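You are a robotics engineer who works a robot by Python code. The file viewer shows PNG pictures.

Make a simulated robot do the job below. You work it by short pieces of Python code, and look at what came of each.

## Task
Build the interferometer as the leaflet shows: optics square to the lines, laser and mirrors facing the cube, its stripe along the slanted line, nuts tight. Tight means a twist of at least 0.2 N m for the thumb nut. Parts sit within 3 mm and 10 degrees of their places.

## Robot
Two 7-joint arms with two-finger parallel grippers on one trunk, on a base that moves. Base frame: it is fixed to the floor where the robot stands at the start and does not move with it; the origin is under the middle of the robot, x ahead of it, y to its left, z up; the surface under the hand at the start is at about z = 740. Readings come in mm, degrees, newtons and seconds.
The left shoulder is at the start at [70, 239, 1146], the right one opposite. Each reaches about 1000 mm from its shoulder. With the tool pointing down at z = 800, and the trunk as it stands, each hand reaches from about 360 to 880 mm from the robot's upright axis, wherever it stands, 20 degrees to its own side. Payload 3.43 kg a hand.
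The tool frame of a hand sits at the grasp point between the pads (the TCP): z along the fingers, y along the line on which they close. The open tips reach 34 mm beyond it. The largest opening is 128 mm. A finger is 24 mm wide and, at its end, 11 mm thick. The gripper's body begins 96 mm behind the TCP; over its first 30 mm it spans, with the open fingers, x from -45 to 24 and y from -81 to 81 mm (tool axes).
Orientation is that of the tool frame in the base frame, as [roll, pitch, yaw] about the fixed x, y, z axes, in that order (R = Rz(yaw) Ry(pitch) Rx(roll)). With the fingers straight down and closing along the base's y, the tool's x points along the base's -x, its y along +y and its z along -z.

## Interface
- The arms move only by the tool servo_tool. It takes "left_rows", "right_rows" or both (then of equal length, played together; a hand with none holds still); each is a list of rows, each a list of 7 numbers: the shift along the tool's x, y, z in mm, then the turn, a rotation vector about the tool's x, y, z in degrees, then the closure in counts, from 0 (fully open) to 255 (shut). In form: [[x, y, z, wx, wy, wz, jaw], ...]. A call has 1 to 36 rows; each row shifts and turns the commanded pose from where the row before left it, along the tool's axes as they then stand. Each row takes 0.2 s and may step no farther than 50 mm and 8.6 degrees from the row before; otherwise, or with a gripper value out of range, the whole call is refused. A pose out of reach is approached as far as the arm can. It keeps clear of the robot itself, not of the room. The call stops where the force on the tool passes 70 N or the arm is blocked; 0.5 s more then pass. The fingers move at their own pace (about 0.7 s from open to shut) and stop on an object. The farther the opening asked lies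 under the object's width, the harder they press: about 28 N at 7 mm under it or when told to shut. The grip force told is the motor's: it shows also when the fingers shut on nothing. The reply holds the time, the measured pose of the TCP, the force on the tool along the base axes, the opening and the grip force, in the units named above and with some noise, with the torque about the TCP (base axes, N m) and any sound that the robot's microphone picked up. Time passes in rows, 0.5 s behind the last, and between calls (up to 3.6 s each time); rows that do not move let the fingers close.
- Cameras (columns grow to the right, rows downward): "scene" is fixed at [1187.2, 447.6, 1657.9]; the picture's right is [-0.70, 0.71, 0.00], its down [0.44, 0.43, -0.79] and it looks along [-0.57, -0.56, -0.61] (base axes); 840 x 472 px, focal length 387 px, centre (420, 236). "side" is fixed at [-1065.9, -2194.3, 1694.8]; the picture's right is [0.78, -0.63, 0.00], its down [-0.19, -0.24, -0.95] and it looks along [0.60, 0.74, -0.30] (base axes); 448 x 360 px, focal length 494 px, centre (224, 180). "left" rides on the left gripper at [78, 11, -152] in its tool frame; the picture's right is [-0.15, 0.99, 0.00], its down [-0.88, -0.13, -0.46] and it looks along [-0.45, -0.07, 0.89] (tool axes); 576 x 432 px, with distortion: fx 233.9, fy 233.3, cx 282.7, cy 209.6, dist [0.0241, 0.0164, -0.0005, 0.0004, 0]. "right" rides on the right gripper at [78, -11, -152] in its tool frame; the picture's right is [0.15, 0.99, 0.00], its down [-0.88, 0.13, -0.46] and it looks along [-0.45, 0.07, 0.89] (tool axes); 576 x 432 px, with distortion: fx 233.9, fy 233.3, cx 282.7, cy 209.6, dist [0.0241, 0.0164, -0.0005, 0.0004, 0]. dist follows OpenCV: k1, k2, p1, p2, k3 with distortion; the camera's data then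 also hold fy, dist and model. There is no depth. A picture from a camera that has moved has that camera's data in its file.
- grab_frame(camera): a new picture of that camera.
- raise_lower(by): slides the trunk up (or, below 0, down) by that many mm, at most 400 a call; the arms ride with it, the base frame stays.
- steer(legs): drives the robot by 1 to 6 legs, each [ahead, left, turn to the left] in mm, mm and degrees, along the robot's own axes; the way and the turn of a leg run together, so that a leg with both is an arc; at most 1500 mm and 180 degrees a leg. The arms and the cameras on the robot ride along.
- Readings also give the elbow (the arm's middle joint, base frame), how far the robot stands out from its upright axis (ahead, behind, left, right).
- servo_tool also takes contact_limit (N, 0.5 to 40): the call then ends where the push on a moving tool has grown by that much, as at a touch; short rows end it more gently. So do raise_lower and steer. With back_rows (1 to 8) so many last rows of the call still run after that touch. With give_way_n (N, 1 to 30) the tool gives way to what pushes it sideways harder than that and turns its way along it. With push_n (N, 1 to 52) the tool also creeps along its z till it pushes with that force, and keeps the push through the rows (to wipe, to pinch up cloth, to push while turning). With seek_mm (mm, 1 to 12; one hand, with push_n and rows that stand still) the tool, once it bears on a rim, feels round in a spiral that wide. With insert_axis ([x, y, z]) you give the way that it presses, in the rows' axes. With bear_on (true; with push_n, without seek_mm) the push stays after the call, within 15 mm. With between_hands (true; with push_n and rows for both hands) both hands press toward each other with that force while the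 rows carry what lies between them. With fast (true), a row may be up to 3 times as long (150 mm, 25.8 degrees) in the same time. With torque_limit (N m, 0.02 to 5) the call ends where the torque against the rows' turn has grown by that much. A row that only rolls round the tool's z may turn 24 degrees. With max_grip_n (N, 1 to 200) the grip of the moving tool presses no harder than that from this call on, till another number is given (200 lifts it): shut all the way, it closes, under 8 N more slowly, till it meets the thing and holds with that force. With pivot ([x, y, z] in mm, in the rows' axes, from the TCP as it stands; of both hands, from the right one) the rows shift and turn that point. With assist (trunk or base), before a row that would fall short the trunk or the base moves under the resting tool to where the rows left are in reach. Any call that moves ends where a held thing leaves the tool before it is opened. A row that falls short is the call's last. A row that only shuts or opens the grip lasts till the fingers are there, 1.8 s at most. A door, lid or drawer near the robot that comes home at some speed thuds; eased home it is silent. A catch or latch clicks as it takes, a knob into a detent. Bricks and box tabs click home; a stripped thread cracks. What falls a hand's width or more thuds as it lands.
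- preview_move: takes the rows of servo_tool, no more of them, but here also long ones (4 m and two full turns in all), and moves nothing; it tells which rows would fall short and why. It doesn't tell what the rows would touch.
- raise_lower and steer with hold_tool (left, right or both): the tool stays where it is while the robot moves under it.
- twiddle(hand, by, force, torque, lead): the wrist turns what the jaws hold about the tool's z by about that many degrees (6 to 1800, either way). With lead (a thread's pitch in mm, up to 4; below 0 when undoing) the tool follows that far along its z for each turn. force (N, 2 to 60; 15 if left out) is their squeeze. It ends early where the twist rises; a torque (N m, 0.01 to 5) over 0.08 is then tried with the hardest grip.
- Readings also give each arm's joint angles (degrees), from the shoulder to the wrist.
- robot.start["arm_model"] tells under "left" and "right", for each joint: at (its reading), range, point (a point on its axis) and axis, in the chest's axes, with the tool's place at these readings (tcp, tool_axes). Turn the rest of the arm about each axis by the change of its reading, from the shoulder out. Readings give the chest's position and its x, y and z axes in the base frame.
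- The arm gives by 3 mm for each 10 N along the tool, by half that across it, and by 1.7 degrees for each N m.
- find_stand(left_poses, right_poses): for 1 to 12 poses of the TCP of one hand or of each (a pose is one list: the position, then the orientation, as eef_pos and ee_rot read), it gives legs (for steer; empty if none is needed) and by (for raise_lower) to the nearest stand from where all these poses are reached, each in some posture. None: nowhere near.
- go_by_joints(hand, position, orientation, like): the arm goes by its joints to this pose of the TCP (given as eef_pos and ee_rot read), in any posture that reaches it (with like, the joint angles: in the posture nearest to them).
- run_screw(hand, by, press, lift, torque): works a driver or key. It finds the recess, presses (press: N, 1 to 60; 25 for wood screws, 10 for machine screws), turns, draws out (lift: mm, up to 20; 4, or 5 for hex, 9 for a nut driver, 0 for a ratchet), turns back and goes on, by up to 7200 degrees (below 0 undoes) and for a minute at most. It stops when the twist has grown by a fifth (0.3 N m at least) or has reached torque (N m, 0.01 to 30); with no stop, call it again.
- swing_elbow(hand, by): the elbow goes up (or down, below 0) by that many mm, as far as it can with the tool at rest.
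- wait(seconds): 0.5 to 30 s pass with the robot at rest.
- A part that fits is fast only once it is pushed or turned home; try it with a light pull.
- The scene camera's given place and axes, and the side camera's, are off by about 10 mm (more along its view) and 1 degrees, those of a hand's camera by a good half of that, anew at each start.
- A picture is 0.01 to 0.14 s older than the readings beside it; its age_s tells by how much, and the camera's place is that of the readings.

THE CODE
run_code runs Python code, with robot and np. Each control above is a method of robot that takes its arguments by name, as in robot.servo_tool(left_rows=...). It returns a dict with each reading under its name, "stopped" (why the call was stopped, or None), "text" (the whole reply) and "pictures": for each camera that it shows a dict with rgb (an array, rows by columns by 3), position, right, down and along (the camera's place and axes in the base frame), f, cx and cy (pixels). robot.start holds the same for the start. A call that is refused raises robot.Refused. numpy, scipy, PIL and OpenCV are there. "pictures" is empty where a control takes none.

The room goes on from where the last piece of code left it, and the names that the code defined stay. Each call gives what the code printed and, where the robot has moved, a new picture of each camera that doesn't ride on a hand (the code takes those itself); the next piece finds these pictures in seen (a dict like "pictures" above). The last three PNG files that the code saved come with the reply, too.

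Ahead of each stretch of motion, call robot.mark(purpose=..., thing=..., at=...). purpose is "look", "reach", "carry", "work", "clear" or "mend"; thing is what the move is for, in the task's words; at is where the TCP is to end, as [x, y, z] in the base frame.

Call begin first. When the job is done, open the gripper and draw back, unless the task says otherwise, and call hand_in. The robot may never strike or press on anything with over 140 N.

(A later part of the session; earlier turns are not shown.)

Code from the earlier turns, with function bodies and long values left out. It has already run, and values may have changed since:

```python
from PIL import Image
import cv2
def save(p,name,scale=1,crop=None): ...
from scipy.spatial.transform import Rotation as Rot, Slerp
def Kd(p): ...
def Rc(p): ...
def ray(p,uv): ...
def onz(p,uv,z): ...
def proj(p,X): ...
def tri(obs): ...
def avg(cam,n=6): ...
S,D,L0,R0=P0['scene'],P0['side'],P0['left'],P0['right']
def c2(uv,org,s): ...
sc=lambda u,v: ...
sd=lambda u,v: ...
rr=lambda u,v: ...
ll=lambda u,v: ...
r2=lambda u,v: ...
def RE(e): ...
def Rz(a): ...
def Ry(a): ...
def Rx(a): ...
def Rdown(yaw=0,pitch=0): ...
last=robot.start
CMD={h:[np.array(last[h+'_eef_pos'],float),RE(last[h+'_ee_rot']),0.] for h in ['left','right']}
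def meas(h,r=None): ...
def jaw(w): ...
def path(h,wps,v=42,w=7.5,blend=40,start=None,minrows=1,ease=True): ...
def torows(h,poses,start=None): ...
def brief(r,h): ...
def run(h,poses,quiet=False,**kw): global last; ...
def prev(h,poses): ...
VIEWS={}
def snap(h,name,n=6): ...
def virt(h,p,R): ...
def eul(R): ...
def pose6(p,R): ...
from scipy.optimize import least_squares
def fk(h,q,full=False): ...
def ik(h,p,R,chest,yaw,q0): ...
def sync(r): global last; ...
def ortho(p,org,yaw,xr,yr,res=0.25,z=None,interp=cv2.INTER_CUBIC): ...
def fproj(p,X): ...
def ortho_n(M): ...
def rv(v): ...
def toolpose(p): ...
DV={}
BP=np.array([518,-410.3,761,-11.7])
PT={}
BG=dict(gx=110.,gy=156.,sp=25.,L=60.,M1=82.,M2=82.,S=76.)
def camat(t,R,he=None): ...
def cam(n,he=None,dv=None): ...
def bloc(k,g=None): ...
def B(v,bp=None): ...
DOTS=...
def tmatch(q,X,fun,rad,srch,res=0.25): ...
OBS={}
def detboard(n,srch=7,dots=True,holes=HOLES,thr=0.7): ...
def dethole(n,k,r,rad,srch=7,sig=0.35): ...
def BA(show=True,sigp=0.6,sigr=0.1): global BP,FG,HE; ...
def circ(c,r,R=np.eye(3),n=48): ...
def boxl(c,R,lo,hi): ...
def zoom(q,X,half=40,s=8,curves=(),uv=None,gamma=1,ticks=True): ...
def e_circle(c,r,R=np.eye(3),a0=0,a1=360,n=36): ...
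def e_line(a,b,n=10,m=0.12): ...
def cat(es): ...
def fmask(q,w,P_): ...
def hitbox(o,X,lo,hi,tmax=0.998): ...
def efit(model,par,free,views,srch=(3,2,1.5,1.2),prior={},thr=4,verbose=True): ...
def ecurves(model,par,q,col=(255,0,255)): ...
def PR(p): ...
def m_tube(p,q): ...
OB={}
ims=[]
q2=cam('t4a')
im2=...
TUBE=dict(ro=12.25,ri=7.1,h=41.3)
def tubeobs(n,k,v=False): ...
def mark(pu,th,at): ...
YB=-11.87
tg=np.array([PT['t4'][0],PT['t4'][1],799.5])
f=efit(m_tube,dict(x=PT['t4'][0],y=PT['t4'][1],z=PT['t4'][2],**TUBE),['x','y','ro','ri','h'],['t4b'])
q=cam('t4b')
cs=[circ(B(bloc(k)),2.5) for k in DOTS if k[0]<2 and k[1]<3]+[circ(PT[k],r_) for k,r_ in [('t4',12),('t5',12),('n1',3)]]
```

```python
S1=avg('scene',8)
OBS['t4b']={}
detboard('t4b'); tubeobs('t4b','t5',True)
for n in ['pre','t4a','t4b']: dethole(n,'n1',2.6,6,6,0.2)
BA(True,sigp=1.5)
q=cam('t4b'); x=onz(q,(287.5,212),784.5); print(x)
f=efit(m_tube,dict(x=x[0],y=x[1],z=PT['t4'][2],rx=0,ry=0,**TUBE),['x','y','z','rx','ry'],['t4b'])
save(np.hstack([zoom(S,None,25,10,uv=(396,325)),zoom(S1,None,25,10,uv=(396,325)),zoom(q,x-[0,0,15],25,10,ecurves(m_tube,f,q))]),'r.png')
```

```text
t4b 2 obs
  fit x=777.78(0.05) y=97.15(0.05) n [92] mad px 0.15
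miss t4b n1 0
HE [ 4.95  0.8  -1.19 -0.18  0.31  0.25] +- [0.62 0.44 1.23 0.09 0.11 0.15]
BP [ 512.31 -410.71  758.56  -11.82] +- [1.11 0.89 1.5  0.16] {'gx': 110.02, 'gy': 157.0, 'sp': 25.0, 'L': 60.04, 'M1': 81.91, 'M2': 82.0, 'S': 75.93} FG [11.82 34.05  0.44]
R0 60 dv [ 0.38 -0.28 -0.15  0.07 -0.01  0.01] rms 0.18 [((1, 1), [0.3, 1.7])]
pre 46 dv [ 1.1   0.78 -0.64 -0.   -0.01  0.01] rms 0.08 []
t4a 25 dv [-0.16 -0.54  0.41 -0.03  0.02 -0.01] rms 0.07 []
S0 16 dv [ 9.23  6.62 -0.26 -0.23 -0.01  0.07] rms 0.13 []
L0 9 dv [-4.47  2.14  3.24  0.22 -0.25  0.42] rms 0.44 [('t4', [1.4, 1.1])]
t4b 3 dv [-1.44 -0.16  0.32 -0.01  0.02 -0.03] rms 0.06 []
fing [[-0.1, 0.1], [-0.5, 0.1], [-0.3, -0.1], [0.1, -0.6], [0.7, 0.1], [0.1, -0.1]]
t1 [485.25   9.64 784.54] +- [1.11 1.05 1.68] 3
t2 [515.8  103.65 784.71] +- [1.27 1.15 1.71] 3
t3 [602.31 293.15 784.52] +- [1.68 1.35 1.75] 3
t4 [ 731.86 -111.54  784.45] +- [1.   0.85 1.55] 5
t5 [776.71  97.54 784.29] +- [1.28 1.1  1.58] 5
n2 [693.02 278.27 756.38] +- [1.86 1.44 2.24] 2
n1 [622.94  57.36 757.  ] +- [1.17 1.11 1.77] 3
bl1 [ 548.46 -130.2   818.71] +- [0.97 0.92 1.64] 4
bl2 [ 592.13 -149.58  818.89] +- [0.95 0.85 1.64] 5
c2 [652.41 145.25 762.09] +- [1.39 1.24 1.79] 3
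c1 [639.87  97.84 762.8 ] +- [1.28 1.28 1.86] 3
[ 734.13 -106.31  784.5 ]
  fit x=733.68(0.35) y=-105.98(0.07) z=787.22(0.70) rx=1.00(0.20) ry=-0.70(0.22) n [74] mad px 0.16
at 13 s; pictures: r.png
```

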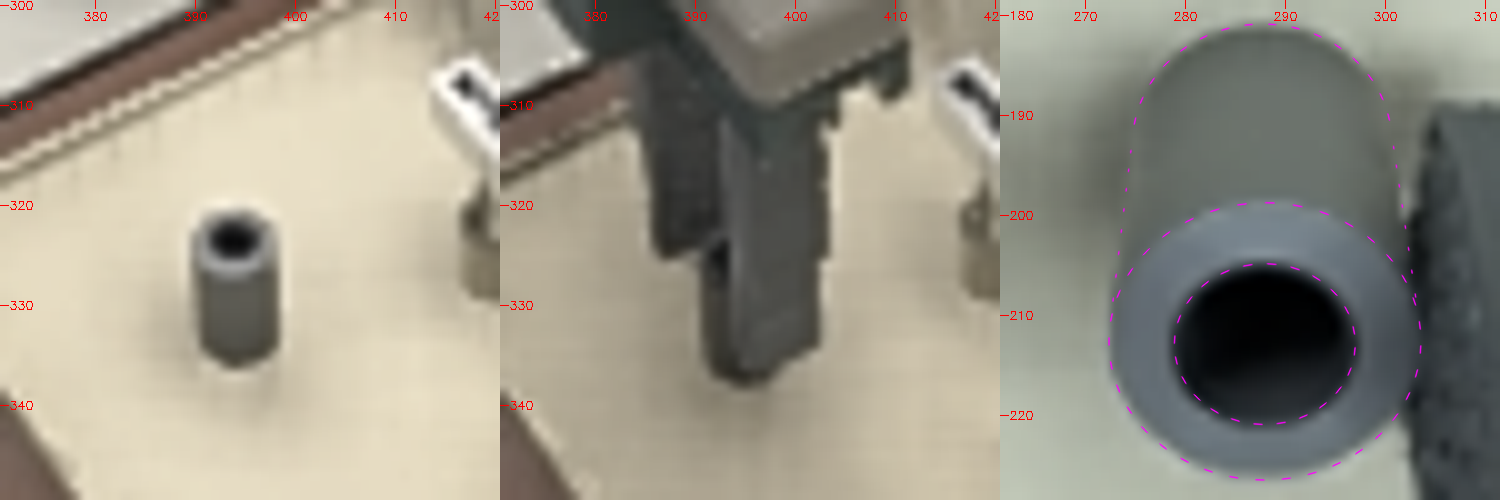

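```python
def path(h,wps,v=42,w=7.5,blend=40,start=None,acc=11.):
    """wps: (pos,R,jaw,speed); None keeps. The jaw value is ordered at the start of its stretch."""
    p,R,j=start or CMD[h]
    pts=[(np.array(p,float),R,j,v)]
    for q in wps:
        q=list(q)+[None]*4; pp=pts[-1]
        pts.append((np.array(q[0],float) if q[0] is not None else pp[0], q[1] if q[1] is not None else pp[1], q[2] if q[2] is not None else pp[2],q[3] or v))
    n=len(pts)-1
    Ls=[np.linalg.norm(pts[i+1][0]-pts[i][0]) for i in range(n)]
    sl=Slerp(np.arange(n+1),Rot.from_matrix([q[1] for q in pts]))
    u=np.linspace(0,n,300*n+1)
    PP=np.array([np.interp(u,np.arange(n+1),[q[0][k] for q in pts]) for k in range(3)]).T
    for i in range(1,n):
        b=blend[i-1] if hasattr(blend,'__len__') else blend
        b0,b1=min(b,Ls[i-1]*0.5),min(b,Ls[i]*0.5)
        if min(b0,b1)<0.5: continue
        a0,a1=b0/Ls[i-1],b1/Ls[i]
        A=pts[i][0]+(pts[i-1][0]-pts[i][0])*a0;B_=pts[i][0]+(pts[i+1][0]-pts[i][0])*a1
        m=(u>i-a0)&(u<i+a1)
        t=np.where(u[m]<i,0.5*(u[m]-(i-a0))/a0,0.5+0.5*(u[m]-i)/a1)[:,None]
        PP[m]=(1-t)**2*A+2*t*(1-t)*pts[i][0]+t*t*B_
    RR=sl(u)
    ds=np.maximum(np.maximum(np.linalg.norm(np.diff(PP,axis=0),axis=1),np.degrees((RR[:-1].inv()*RR[1:]).magnitude())/w*v),1e-7)
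    seg=np.clip(np.ceil(u-1e-9).astype(int),1,n); vv=np.array([pts[i][3] for i in seg],float); vv[0]=vv[-1]=0
    for i in range(len(ds)): vv[i+1]=min(vv[i+1],np.sqrt(vv[i]**2+2*acc*ds[i]))
    for i in range(len(ds)-1,-1,-1): vv[i]=min(vv[i],np.sqrt(vv[i+1]**2+2*acc*ds[i]))
    tt=np.r_[0,np.cumsum(2*ds/(vv[:-1]+vv[1:]))]; N=max(1,int(np.ceil(tt[-1]-0.02)))
    uu=np.clip(np.interp(np.arange(1,N+1)/N*tt[-1],tt,u),0,n)
    return [(np.array([np.interp(x,u,PP[:,k]) for k in range(3)]),sl(x).as_matrix(),pts[int(np.clip(np.ceil(x-1e-9),1,n))][2]) for x in uu]
H='right'
def hold(j=None,n=1,at=None):
    a=at or CMD[H]; return [(a[0],a[1],a[2] if j is None else j)]*n
d=x-q['t']; d[2]=1.0; print(d)
mark('reach','post holder',CMD[H][0]+d)
pp=path(H,[(CMD[H][0]+d,)]); pp+=hold(at=pp[-1])+hold(255,1,pp[-1])
r=run(H,pp)
p=snap('right','t4c'); q=cam('t4c'); print('camtool',q['t'],eul(q['R']))
detboard('t4c'); tubeobs('t4c','t5',True); BA(False,sigp=1.2); q=cam('t4c'); print(DV['t4c'])
f=efit(m_tube,dict(x=q['t'][0],y=q['t'][1],z=784.5,rx=0,ry=0,**TUBE),['x','y','ro','ri','h','rx'],['t4c'])
print('in tool',q['R'].T@(PR(f)[0]-q['t']))
save(zoom(q,x-[0,0,15],(40,30),8,ecurves(m_tube,f,q)),'r.png')
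```

```text
[2.69 5.91 1.  ]
t=14.6 right pos [ 733.4 -106.   798.2] rot [-179.9, -0.1, 168.0] F [0.4, 0.2, 0.3] T [-0.04, 0.0, 0.01] w 23.5 g 27.6 | cmd-meas [0.66 0.24 2.3 ] stop: None
    ["right joints allow a turn about the tool's z of: [300.0, -50.0]"]
camtool [ 734.48 -106.76  798.75] [-179.88710959962955, -0.02065708193907935, 168.1323432201697]
t4c 2 obs
  fit x=776.58(0.06) y=96.91(0.06) n [92] mad px 0.22
HE [ 4.95  0.87 -1.2  -0.17  0.31  0.28] +- [0.61 0.42 1.23 0.09 0.11 0.14]
BP [ 512.15 -410.82  758.67  -11.85] +- [0.96 0.73 1.4  0.15] {'gx': 110.02, 'gy': 157.0, 'sp': 25.0, 'L': 60.04, 'M1': 81.91, 'M2': 82.0, 'S': 75.93} FG [11.81 34.05  0.44]
[ 0.24  0.69 -0.24  0.02  0.   -0.01]
  fit x=734.68(0.07) y=-106.01(0.08) ro=12.38(0.07) ri=7.33(0.07) h=41.27(0.46) rx=-0.04(0.21) n [60] mad px 0.13
in tool [ 0.05  0.06 14.01]
at 15 s; pictures: scene, side, r.png
```

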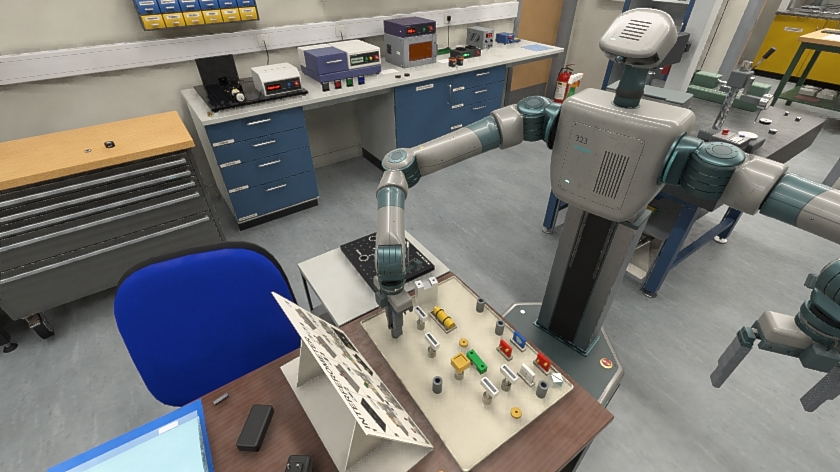

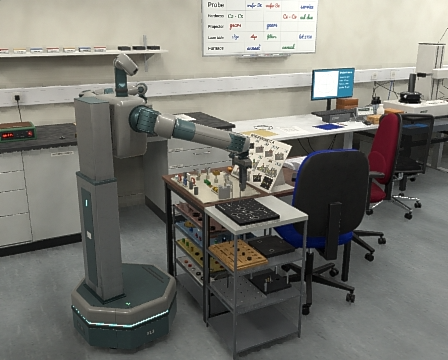

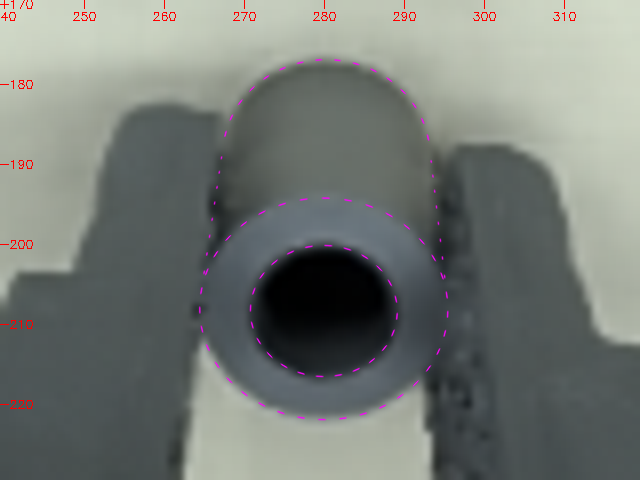

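```python
def pnp(n,sigp=1.0,sigr=0.1,v=True):
    o=OBS.get(n,{}); ks=list(o)
    if not ks: return cam(n)
    X=np.array([PT[k] if k in PT else B(bloc(k)) for k in ks]); uv=np.array([o[k][0] for k in ks]); sg=np.array([o[k][1] for k in ks])[:,None]
    s=least_squares(lambda d:np.r_[((fproj(cam(n,None,d),X)-uv)/sg).ravel(),d/([sigp]*3+[sigr]*3)],np.zeros(6),loss='soft_l1',f_scale=1.5); DV[n]=s.x
    e=np.abs(fproj(cam(n),X)-uv).max(1)
    bad=[k for k,x in zip(ks,e) if x>0.8]
    if bad and len(bad)<len(ks)/2:
        for k in bad: del o[k]
        return pnp(n,sigp,sigr,v)
    q=cam(n)
    if v: print('  pnp',n,len(ks),'dv',s.x,'med %.2f'%np.median(e),'tool',q['t'],'cmd-tool',CMD[H][0]-q['t'],'rot err',np.degrees(Rot.from_matrix(q['R']@CMD[H][1].T).as_rotvec()))
    return q
def rebase(q): CMD[H][0]=q['t'].copy()
rebase(q)
def up(z,p=None): p=CMD[H][0] if p is None else p; return np.array([p[0],p[1],z],float)
tg=B(bloc('hM1'))+[0,0,55+7]
mark('carry','post holder',tg-[0,0,17])
pp=path(H,[(up(855),),(up(855,tg),),(tg,None,None,14)],blend=[25,25]); print(len(pp))
r=run(H,pp)
p=snap(H,'h1'); detboard('h1',5); q=pnp('h1'); BA(True,sigp=1.0); q=cam('h1')
c=q['t']+q['R']@[0,0,14]
f=efit(m_tube,dict(x=c[0],y=c[1],z=c[2],**TUBE),['x','y'],['h1'])
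print('in tool',q['R'].T@(PR(f)[0]-q['t']),'to go',B(bloc('hM1'))-PR(f)[0])
save(np.hstack([zoom(q,None,(288,150),2,uv=(288,150),ticks=False),zoom(q,c-[0,0,25],(40,50),6,ecurves(m_tube,f,q))]),'r.png')
```

```text
16
t=18.8 right pos [ 591.9 -428.   820.7] rot [-179.9, -0.1, 168.0] F [0.6, -1.0, 0.0] T [0.0, 0.01, 0.01] w 23.5 g 28.2 | cmd-meas [ 0.41  0.36 -0.03] stop: None
    ["right joints allow a turn about the tool's z of: [320.0, -20.0]"]
h1 47 obs
  pnp h1 47 dv [ 1.02 -0.69  1.31  0.06 -0.01 -0.08] med 0.09 tool [ 594.92 -428.39  820.46] cmd-tool [-2.61  0.75  0.2 ] rot err [-0.02  0.1  -0.01]
HE [ 4.93  0.83 -1.18 -0.22  0.31  0.36] +- [0.56 0.34 1.22 0.07 0.08 0.12]
BP [ 511.74 -410.51  758.24  -11.92] +- [0.75 0.57 1.32 0.12] {'gx': 110.04, 'gy': 157.02, 'sp': 25.0, 'L': 60.05, 'M1': 81.99, 'M2': 81.92, 'S': 75.93} FG [11.78 34.05  0.44]
R0 60 dv [ 0.07 -0.14 -0.3   0.07 -0.    0.02] rms 0.18 [((1, 1), [0.3, 1.7])]
pre 46 dv [ 0.77  0.65 -0.76 -0.01 -0.02  0.02] rms 0.08 []
t4a 25 dv [-0.21 -0.7   0.35 -0.04  0.02 -0.  ] rms 0.07 []
S0 16 dv [10.27  5.4   0.18 -0.2  -0.02 -0.04] rms 0.13 []
L0 9 dv [-3.94  2.4   3.34  0.25 -0.27  0.32] rms 0.44 [('t4', [1.4, 1.1])]
t4b 3 dv [-1.45 -0.22  0.22 -0.02  0.02 -0.03] rms 0.05 []
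t4c 3 dv [ 0.22  0.77 -0.41  0.02 -0.   -0.01] rms 0.04 []
h1 47 dv [ 0.55 -0.44  0.88  0.03 -0.01 -0.07] rms 0.10 []
fing [[-0.1, 0.2], [-0.5, 0.2], [-0.3, -0.2], [0.2, -0.8], [0.7, 0.1], [0.1, -0.2]]
t1 [485.45   9.98 784.39] +- [0.87 0.78 1.56] 3
t2 [516.17 103.97 784.62] +- [1.02 0.92 1.59] 3
t3 [603.04 293.37 784.54] +- [1.35 1.15 1.63] 3
t4 [ 731.91 -111.68  784.28] +- [0.76 0.54 1.42] 5
t5 [777.15  97.38 784.27] +- [1.02 0.84 1.44] 6
n2 [693.77 278.34 756.41] +- [1.57 1.25 2.15] 2
n1 [623.27  57.5  756.9 ] +- [0.9  0.9  1.65] 3
bl1 [ 548.41 -130.03  818.52] +- [0.74 0.65 1.51] 4
bl2 [ 592.06 -149.49  818.69] +- [0.71 0.56 1.51] 5
c2 [652.92 145.35 762.05] +- [1.12 1.04 1.68] 3
c1 [640.28  97.94 762.74] +- [1.02 1.1  1.75] 3
  fit x=594.39(0.07) y=-428.13(0.10) n [60] mad px 0.28
in tool [ 0.05  0.02 14.  ] to go [ -2.43   0.68 -47.79]
at 19 s; pictures: scene, side, r.png
```

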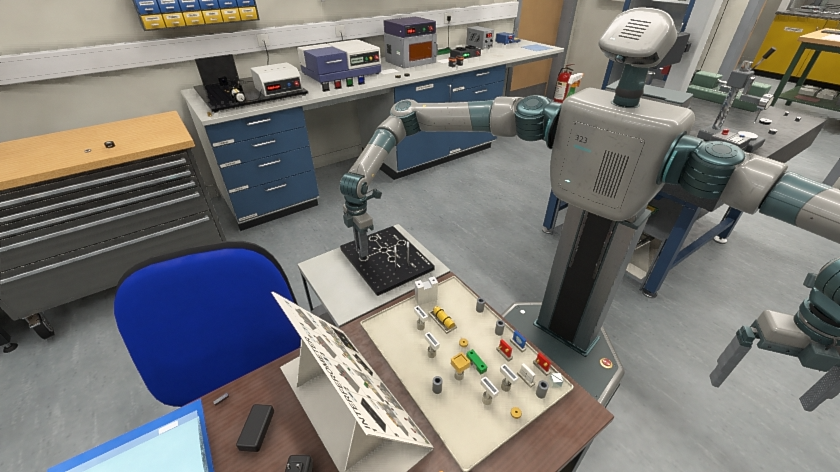

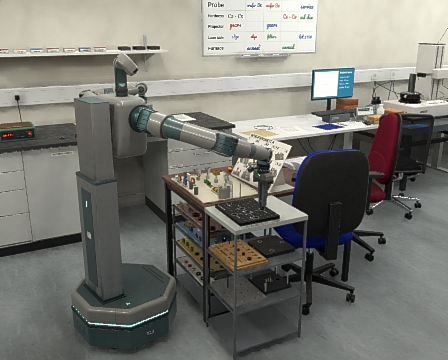

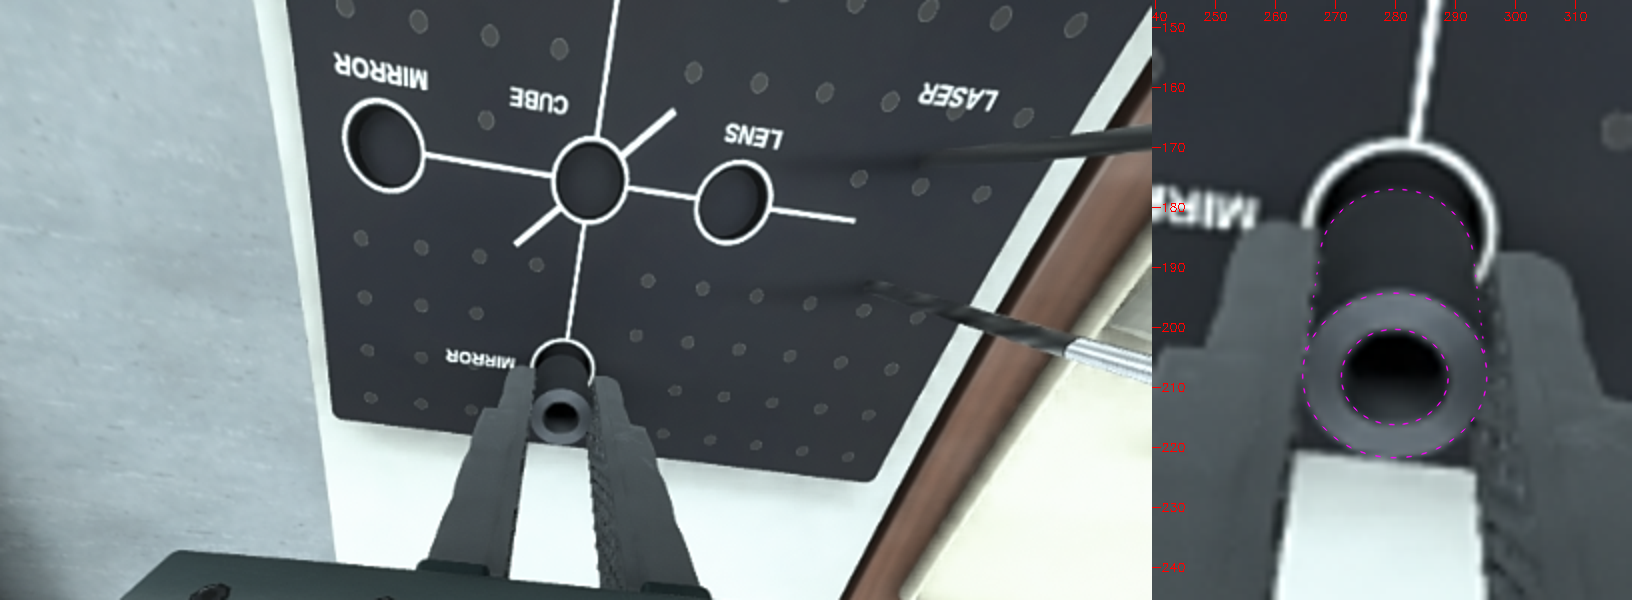

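```python
p=snap(H,'h1b'); detboard('h1b',4); q=pnp('h1b')
rebase(q)
tg=B(bloc('hM1'))
pp=path(H,[(tg+[0,0,55+4],None,None,5),(tg+[0,0,55-10-3],None,None,4)],blend=1)
print(len(pp))
r=run(H,pp,contact_limit=6)
p=snap(H,'h1c'); detboard('h1c',4); q=pnp('h1c'); print('off',q['t']-tg)
save(zoom(q,tg+[0,0,15],(40,35),6),'r.png')
```

```text
h1b 47 obs
  pnp h1b 47 dv [ 0.56 -0.44  0.89  0.02 -0.01 -0.07] med 0.08 tool [ 594.46 -428.14  820.04] cmd-tool [-2.16  0.5   0.62] rot err [-0.06  0.11 -0.  ]
6
t=20.3 right pos [ 589.6 -426.4  814.2] rot [180.0, -0.2, 168.0] F [-0.5, 0.3, -0.9] T [-0.01, -0.02, -0.01] w 23.5 g 28.3 | cmd-meas [0. 0. 0.] stop: stopped in row 5 (right hand): the force on the tool changed by as much as was asked; the commanded pose now lies on the row's line, as far along as the tool got
    ["right joints allow a turn about the tool's z of: [320.0, -20.0]", "stopped in row 5 (right hand): the force on the tool changed by as much as was asked; the commanded pose now lies on the row's line, as far along as the tool got"]
h1c 48 obs
  pnp h1c 48 dv [ 1.11  0.73 -0.13 -0.11 -0.01  0.01] med 0.09 tool [ 592.21 -426.75  813.25] cmd-tool [-2.61  0.35  0.95] rot err [-0.03  0.02  0.13]
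off [ 0.25  0.7  55.01]
at 20 s; pictures: scene, side, r.png
```

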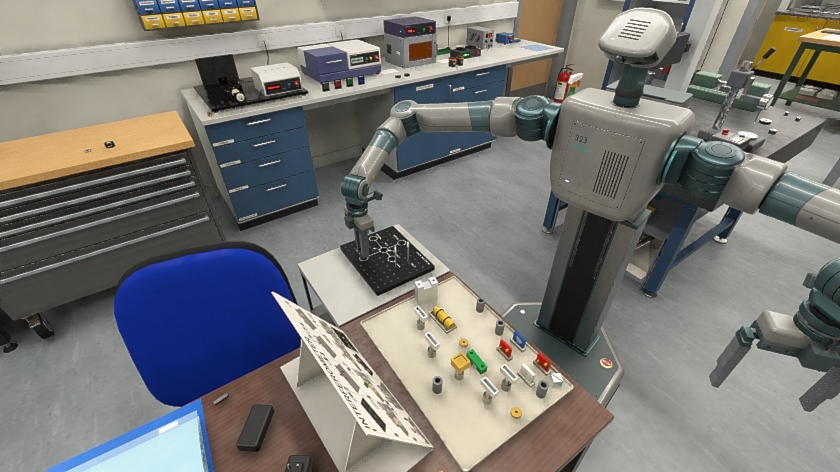

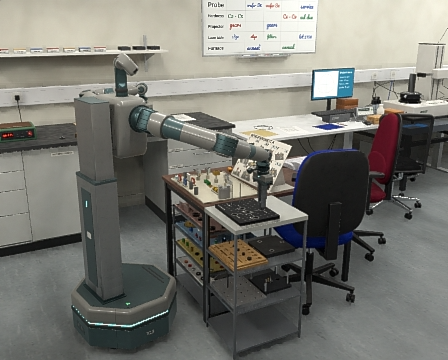

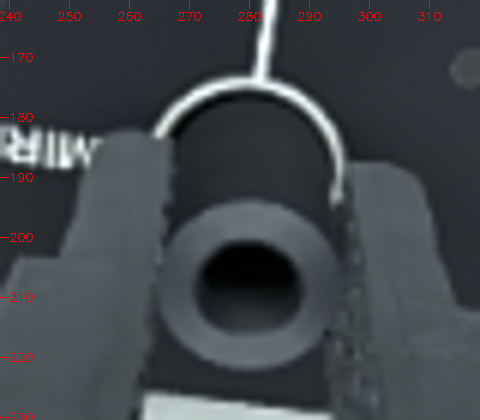

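```python
rebase(q)
mark('work','post holder',tg+[0,0,45])
r=run(H,hold(n=2),push_n=8,seek_mm=2)
p=snap(H,'h1d'); detboard('h1d',4); q=pnp('h1d'); print('off',q['t']-tg)
c=q['t']+q['R']@[0,0,14]
f=efit(m_tube,dict(x=c[0],y=c[1],z=c[2],nobot=1,**TUBE),['x','y'],['h1d']); print('in tool',q['R'].T@(PR(f)[0]-q['t']))
save(zoom(q,tg+[0,0,15],(40,35),6),'r.png')
```

```text
t=38.2 right pos [ 589.9 -426.9  806.9] rot [-179.5, -0.1, 167.3] F [-0.2, -3.7, 6.9] T [-0.19, 0.08, 0.07] w 23.5 g 28.4 | cmd-meas [2.31 0.15 6.35] stop: None
    ["right joints allow a turn about the tool's z of: [320.0, -20.0]", 'the right tool went since the first touch: [0.2, 0.1, 0.0]']
h1d 45 obs
  pnp h1d 45 dv [ 1.87 -0.52  0.08 -0.01 -0.03 -0.03] med 0.11 tool [ 591.93 -426.67  805.98] cmd-tool [ 0.28 -0.09  7.27] rot err [-0.42  0.02 -0.62]
off [-0.03  0.79 47.74]
  fit x=591.94(0.07) y=-426.80(0.09) n [47] mad px 0.19
in tool [-0.08 -0.03 14.  ]
at 38 s; pictures: scene, side, r.png
```

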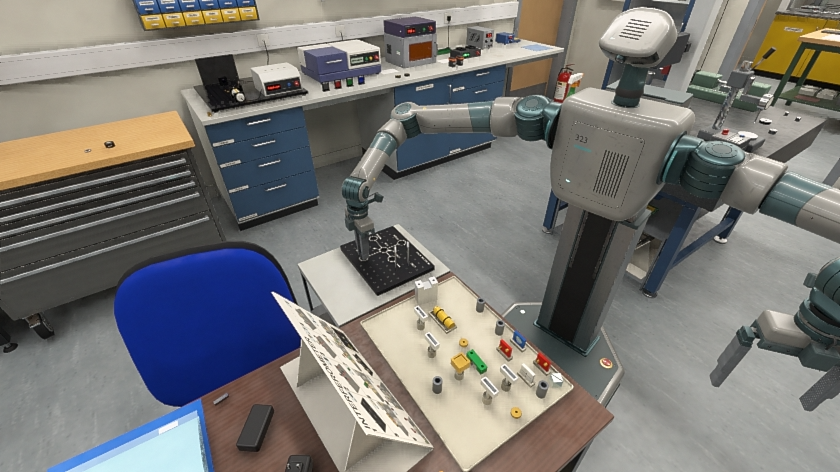

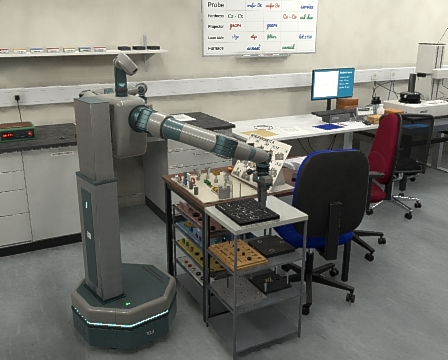

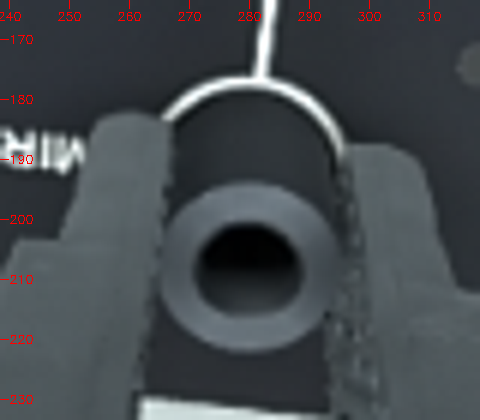

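```python
def m_holebot(p,q):
    es=[]
    for k in ['hM2','hL']:
        c=B(bloc(k))-[0,0,p['d']]; o=c-q['position']; a=np.degrees(np.arctan2(o[1],o[0])); es.append(e_circle(c,p['r'],np.eye(3),a-60,a+60,20))
    return cat(es)
f=efit(m_holebot,dict(d=9,r=12.8),['d'],['h1','h1d','pre'],thr=2)
q=cam('h1d')
save(np.hstack([zoom(q,B(bloc(k)),35,8,ecurves(m_holebot,f,q),gamma=0.5) for k in ['hM2','hL']]),'r.png')
```

```text
fit d=8.33(0.09) n [40, 40, 25] mad px 0.18
at 38 s; pictures: r.png
```

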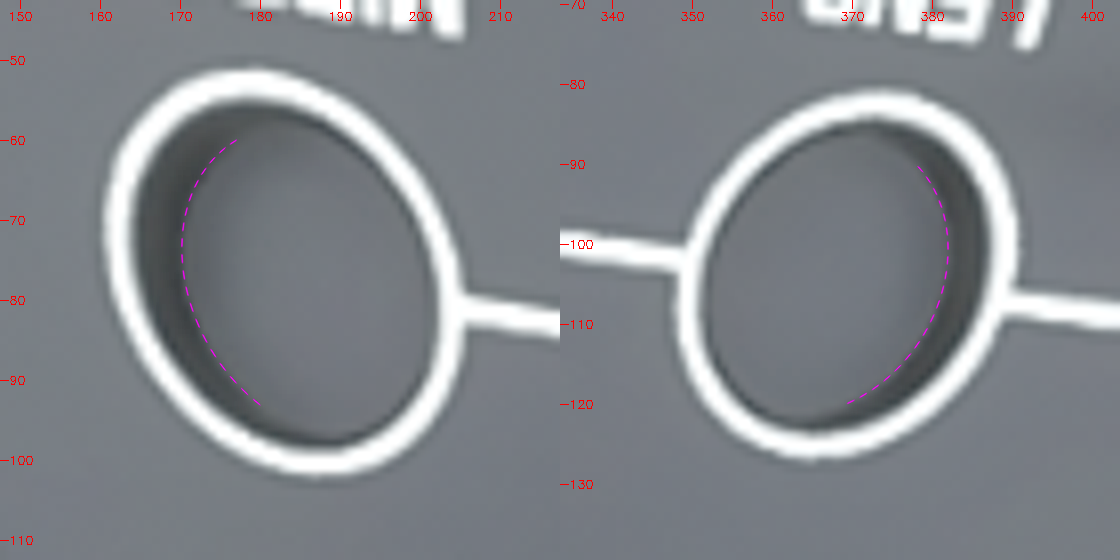

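```python
TUBE.update(ro=12.4,ri=7.25,h=41.5)
def brief(r,h):
    p,R=meas(h,r); st=r['stopped']
    print(f"t={r['time_s']} pos",p,'rot',r[h+'_ee_rot'],'F',r[h+'_ft_force'],'T',r[h+'_torque'],'w',r[h+'_grip_width'],'g',r[h+'_grasp_force'],'j7',r[h+'_joint angles'][6],'stop:',st and st[:95])
    ex=[l for l in r['text'].split('\n') if not any(l.startswith(k) for k in ['time_s','left_','right_','trunk','robot x','stands','chest','right joints allow','left joints allow','stopped in row'])]
    if ex: print('   ',ex)
def rebaseR(q): CMD[H][0]=q['t'].copy(); CMD[H][1]=q['R'].copy()
rebaseR(q)
R0_=Rdown(BP[3])
mark('clear','post holder',up(865))
run(H,hold(jaw(50)),quiet=True)
tg=up(799,PT['t5']); mark('reach','post holder',tg)
pp=path(H,[(up(828),None,None,16),(up(872),),(up(872,tg),R0_),(up(828,tg),),(tg,None,None,12)],blend=[0,35,35,0]); print(len(pp))
r=run(H,pp)
p=snap(H,'g5'); q=cam('g5'); print(q['t'],'rot err',np.degrees(Rot.from_matrix(q['R']@CMD[H][1].T).as_rotvec()))
f=efit(m_tube,dict(x=tg[0],y=tg[1],z=784.3,**TUBE),['x','y'],['g5'],srch=(5,3,2,1.2)); print('in tool',q['R'].T@(PR(f)[0]-q['t']))
save(np.hstack([zoom(q,None,(288,150),2,uv=(288,150),ticks=False),zoom(q,PR(f)[0],(40,50),6,ecurves(m_tube,f,q))]),'r.png')
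```

```text
22
t=45.1 pos [769.4 100.3 802.3] rot [179.6, 0.1, 168.5] F [-1.1, 0.9, -0.1] T [0.04, 0.0, -0.01] w 49.8 g 0.0 j7 -116.2 stop: None
[770.69  99.72 801.31] rot err [ 0.33 -0.25  0.59]
  fit x=779.08(0.05) y=96.45(0.05) n [92] mad px 0.15
in tool [-8.82 -1.67 17.03]
at 45 s; pictures: scene, side, r.png
```

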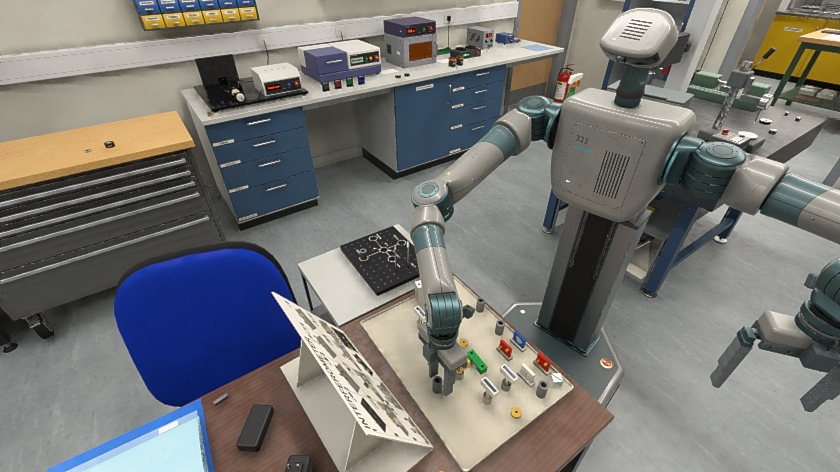

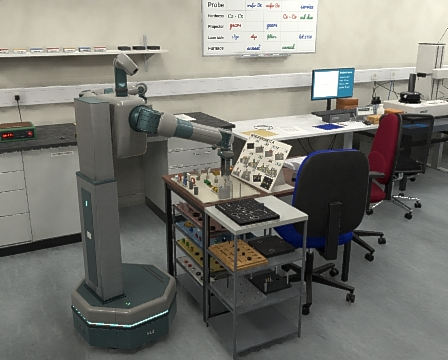

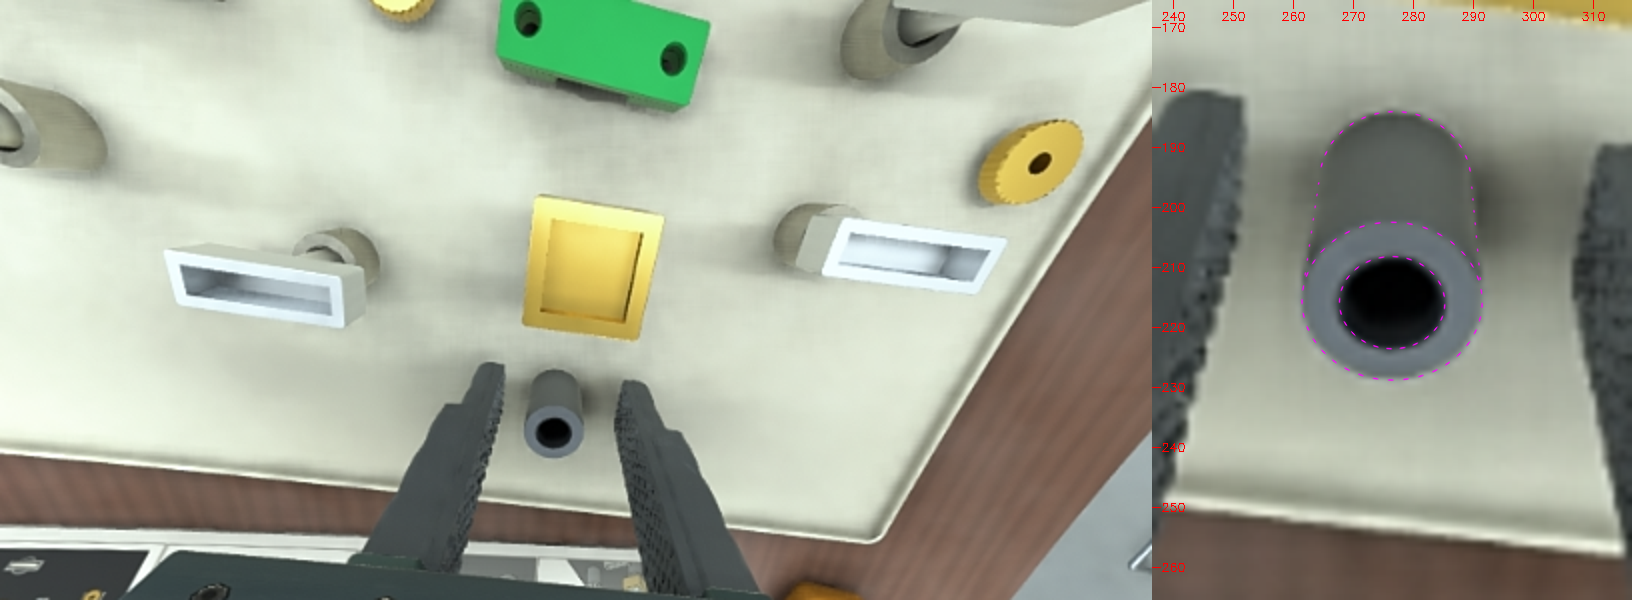

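```python
import re
def run(h,poses,quiet=False,**kw):
    global last
    rows=torows(h,poses)
    for i in range(0,len(rows),36):
        r=robot.servo_tool(**{h+'_rows':rows[i:i+36]},**kw); sync(r)
        if r['stopped']:
            m=re.search(r'row (\d+)',r['stopped']); k=min(len(poses)-1,i+(int(m.group(1))-1 if m else 0))
            CMD[h]=[meas(h,r)[0],poses[k][1],poses[k][2]]; quiet=False; break
        CMD[h]=list(poses[min(i+35,len(poses)-1)])
    if not quiet: brief(r,h)
    return r
for k,r_,rad in [('n2',2.6,6),('c1',3.5,6),('c2',3.5,6)]: dethole('g5',k,r_,rad,5,0.2 if k=='n2' else 0.6)
tubeobs('g5','t5'); BA(False,sigp=1.0); q=pnp('g5')
f=efit(m_tube,f,['x','y'],['g5'])
rebaseR(q); R0_=Rdown(BP[3])
def grip(tg,R=None,j=255,**kw):
    d=np.linalg.norm(tg-CMD[H][0]); pp=[]
    if d>0.01 or R is not None: pp=path(H,[(tg,R,None,6)]); pp+=hold(at=pp[-1])
    return run(H,pp+hold(j,1,pp[-1] if pp else None),**kw)
tg=up(798.5,PR(f)[0]); mark('reach','post holder',tg); r=grip(tg)
def inhand_tube(n,z=784.3):
    q=cam(n); f=efit(m_tube,dict(x=q['t'][0],y=q['t'][1],z=z,**TUBE),['x','y'],[n],srch=(4,3,2,1.2)); o=q['R'].T@(PR(f)[0]-q['t']); print('  in tool',o); return o
snap(H,'g5c')
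for k,r_,rad in [('n2',2.6,6),('c1',3.5,6),('c2',3.5,6)]: dethole('g5c',k,r_,rad,5,0.2 if k=='n2' else 0.6)
q=pnp('g5c'); o=inhand_tube('g5c'); rebase(q)
assert 22<r['right_grip_width']<26 and np.abs(o[:2]).max()<4
def carry_tube(hole,via=[],zt=892,blend=35):
    global q
    tg=B(bloc(hole))+[0,0,42+5]-CMD[H][1]@o
    mark('carry','post holder',tg-[0,0,13])
    pp=path(H,[(up(zt),)]+[(v,) for v in via]+[(up(zt,tg),),(tg+[0,0,20],),(tg,None,None,12)],blend=[blend]+[80]*len(via)+[blend,0]); print(len(pp))
    r=run(H,pp); n='h_'+hole
    snap(H,n); detboard(n,5); q=pnp(n); o2=inhand_tube(n,(q['t']+q['R']@o)[2]); print('to go',tg-q['t']); return o2
o=carry_tube('hM2',via=[[700,-330,892]])
save(zoom(q,None,(288,150),2,uv=(288,150),ticks=False),'r.png')
```

```text
miss g5 c1 0
HE [ 4.92  1.15 -1.14 -0.2   0.29  0.54] +- [0.52 0.26 1.22 0.05 0.05 0.09]
BP [ 511.17 -410.22  758.1   -12.09] +- [0.62 0.43 1.28 0.09] {'gx': 110.05, 'gy': 157.01, 'sp': 25.0, 'L': 60.05, 'M1': 81.99, 'M2': 81.93, 'S': 75.93} FG [11.73 34.05  0.43]
  pnp g5 3 dv [-1.11  0.5  -0.03  0.01  0.01 -0.04] med 0.02 tool [769.58 100.22 801.29] cmd-tool [ 7.58 -2.84 -2.29] rot err [ 0.34 -0.24  0.55]
  fit x=778.02(0.05) y=96.91(0.05) n [92] mad px 0.15
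t=47.3 pos [778.   98.2 798.6] rot [179.7, 0.0, 168.5] F [-0.4, 0.7, 0.8] T [-0.02, 0.02, 0.02] w 23.9 g 27.9 j7 -118.4 stop: None
miss g5c c1 0
miss g5c c2 0
  pnp g5c 1 dv [-0.35  0.17  0.15  0.01  0.    0.01] med 0.01 tool [779.05  98.68 797.32] cmd-tool [-1.03 -1.77  1.18] rot err [-0.01  0.1  -0.01]
  fit x=778.41(0.06) y=99.02(0.06) n [61] mad px 0.18
  in tool [ 0.71  0.13 13.02]
25
t=53.3 pos [ 493.9 -495.4  819.8] rot [179.6, 0.0, 168.6] F [0.0, -0.2, -0.4] T [-0.01, -0.01, 0.02] w 23.9 g 28.1 j7 -155.5 stop: None
h_hM2 47 obs
  pnp h_hM2 47 dv [ 0.25  0.22 -0.07  0.01  0.05 -0.05] med 0.09 tool [ 495.81 -494.36  819.06] cmd-tool [-1.18  3.69 -0.94] rot err [0.06 0.17 0.  ]
  fit x=495.07(0.06) y=-493.89(0.07) n [61] mad px 0.15
  in tool [ 0.81  0.22 13.02]
to go [-1.18  3.69 -0.94]
at 53 s; pictures: scene, side, r.png
```

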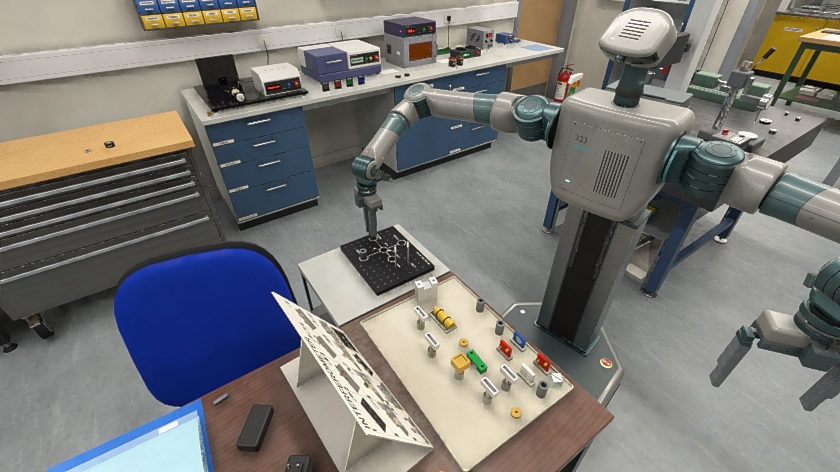

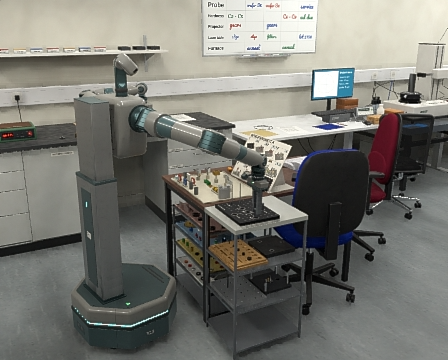

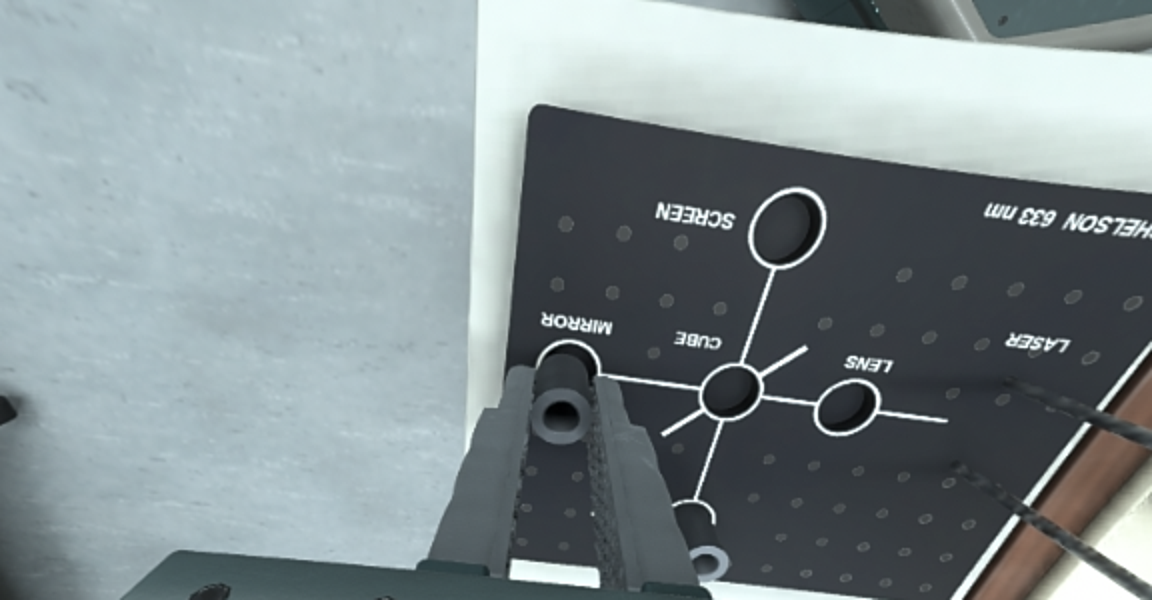

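```python
def insert_tube(hole,lim=12):
    global q
    rebase(q); CMD[H][1]=rv(0.6*np.degrees(Rot.from_matrix(q['R']@CMD[H][1].T).as_rotvec()))@CMD[H][1]
    tg=B(bloc(hole))+[0,0,34]-R0_@o
    pp=path(H,[(tg+[0,0,11.5],R0_,None,5)]); pp+=path(H,[(tg-[0,0,2.0],None,None,3.5)],start=pp[-1])
    r=run(H,pp,contact_limit=lim); n='i_'+hole
    snap(H,n); detboard(n,4); q=pnp(n); print('off',q['t']-tg); return q['t']-tg
e=insert_tube('hM2')
save(zoom(q,B(bloc('hM2'))+[0,0,15],(40,35),6),'r.png')
```

```text
t=55.2 pos [ 493.  -490.6  814.3] rot [179.5, 0.3, 168.0] F [-0.3, 0.3, 3.1] T [-0.02, -0.03, -0.01] w 23.9 g 28.0 j7 -154.1 stop: stopped in row 7 (right hand): the force on the tool changed by as much as was asked; the comma
i_hM2 44 obs
  pnp i_hM2 44 dv [-0.36  0.58 -0.35 -0.    0.05 -0.04] med 0.08 tool [ 495.01 -489.56  812.83] cmd-tool [-2.01 -1.04  1.47] rot err [ 0.46 -0.32  0.12]
off [0.25 1.16 7.7 ]
at 55 s; pictures: scene, side, r.png
```

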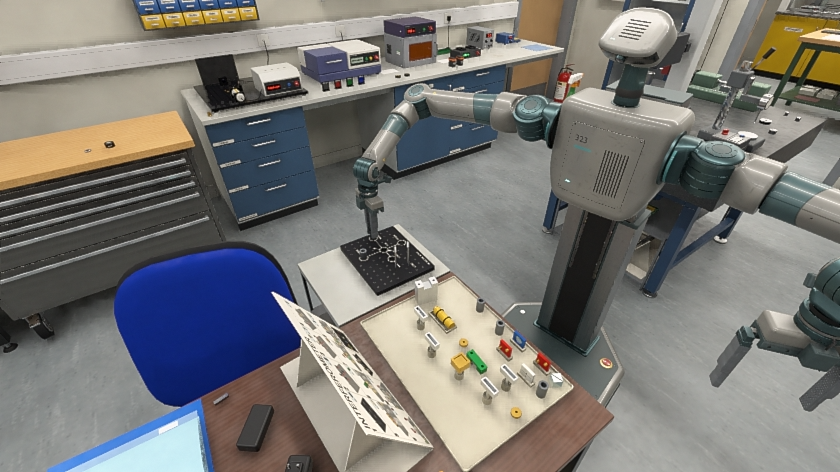

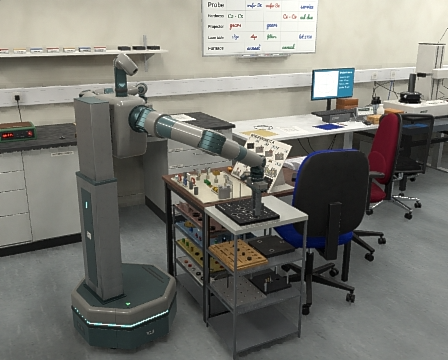

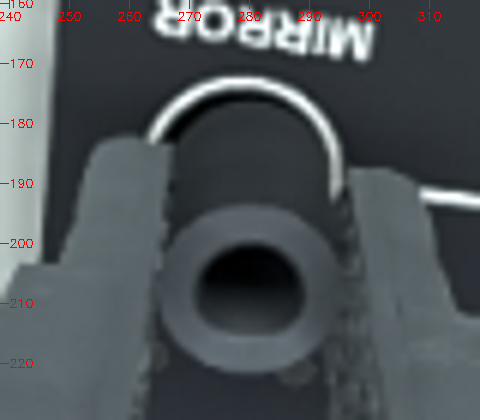

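```python
def insert_tube2(hole,lim=10):
    global q
    rebase(q); ob=o+[0,0,42]
    d=B(bloc(hole))-(q['t']+q['R']@ob); print('foot err',-d)
    tg=q['t']+d-[0,0,8]
    pp=path(H,[(up(max(q['t'][2]-2,tg[2]+9),tg),None,None,5)]); pp+=hold(at=pp[-1]); pp+=path(H,[(tg-[0,0,2.0],None,None,3.5)],start=pp[-1])
    r=run(H,pp,contact_limit=lim); n='i_'+hole
    snap(H,n); detboard(n,4); q=pnp(n); print('off',q['t']-tg); return q['t']-tg
e=insert_tube2('hM2')
print(last['right_joint angles'],last['chest position'],last['chest axes'])
save(zoom(q,B(bloc('hM2'))+[0,0,15],(40,35),6),'r.png')
```

```text
foot err [ 0.55  1.59 -0.3 ]
t=56.8 pos [ 493.8 -490.8  804.7] rot [180.0, -0.1, 167.9] F [-1.2, 2.5, 3.1] T [0.05, 0.07, -0.03] w 23.9 g 27.9 j7 -154.1 stop: None
i_hM2 45 obs
  pnp i_hM2 45 dv [ 0.5  -0.16  0.49  0.02  0.06 -0.03] med 0.09 tool [ 494.9  -491.03  804.93] cmd-tool [-0.44 -0.13 -1.81] rot err [0.12 0.09 0.07]
off [ 0.44  0.13 -0.19]
[57.9, 84.7, -84.5, 97.2, -96.6, 64.1, -154.1] [62.1, 131.2, 1228.5] [[1.0, -0.0003, -0.002], [0.0003, 1.0, -0.0003], [0.002, 0.0003, 1.0]]
at 57 s; pictures: scene, side, r.png
```

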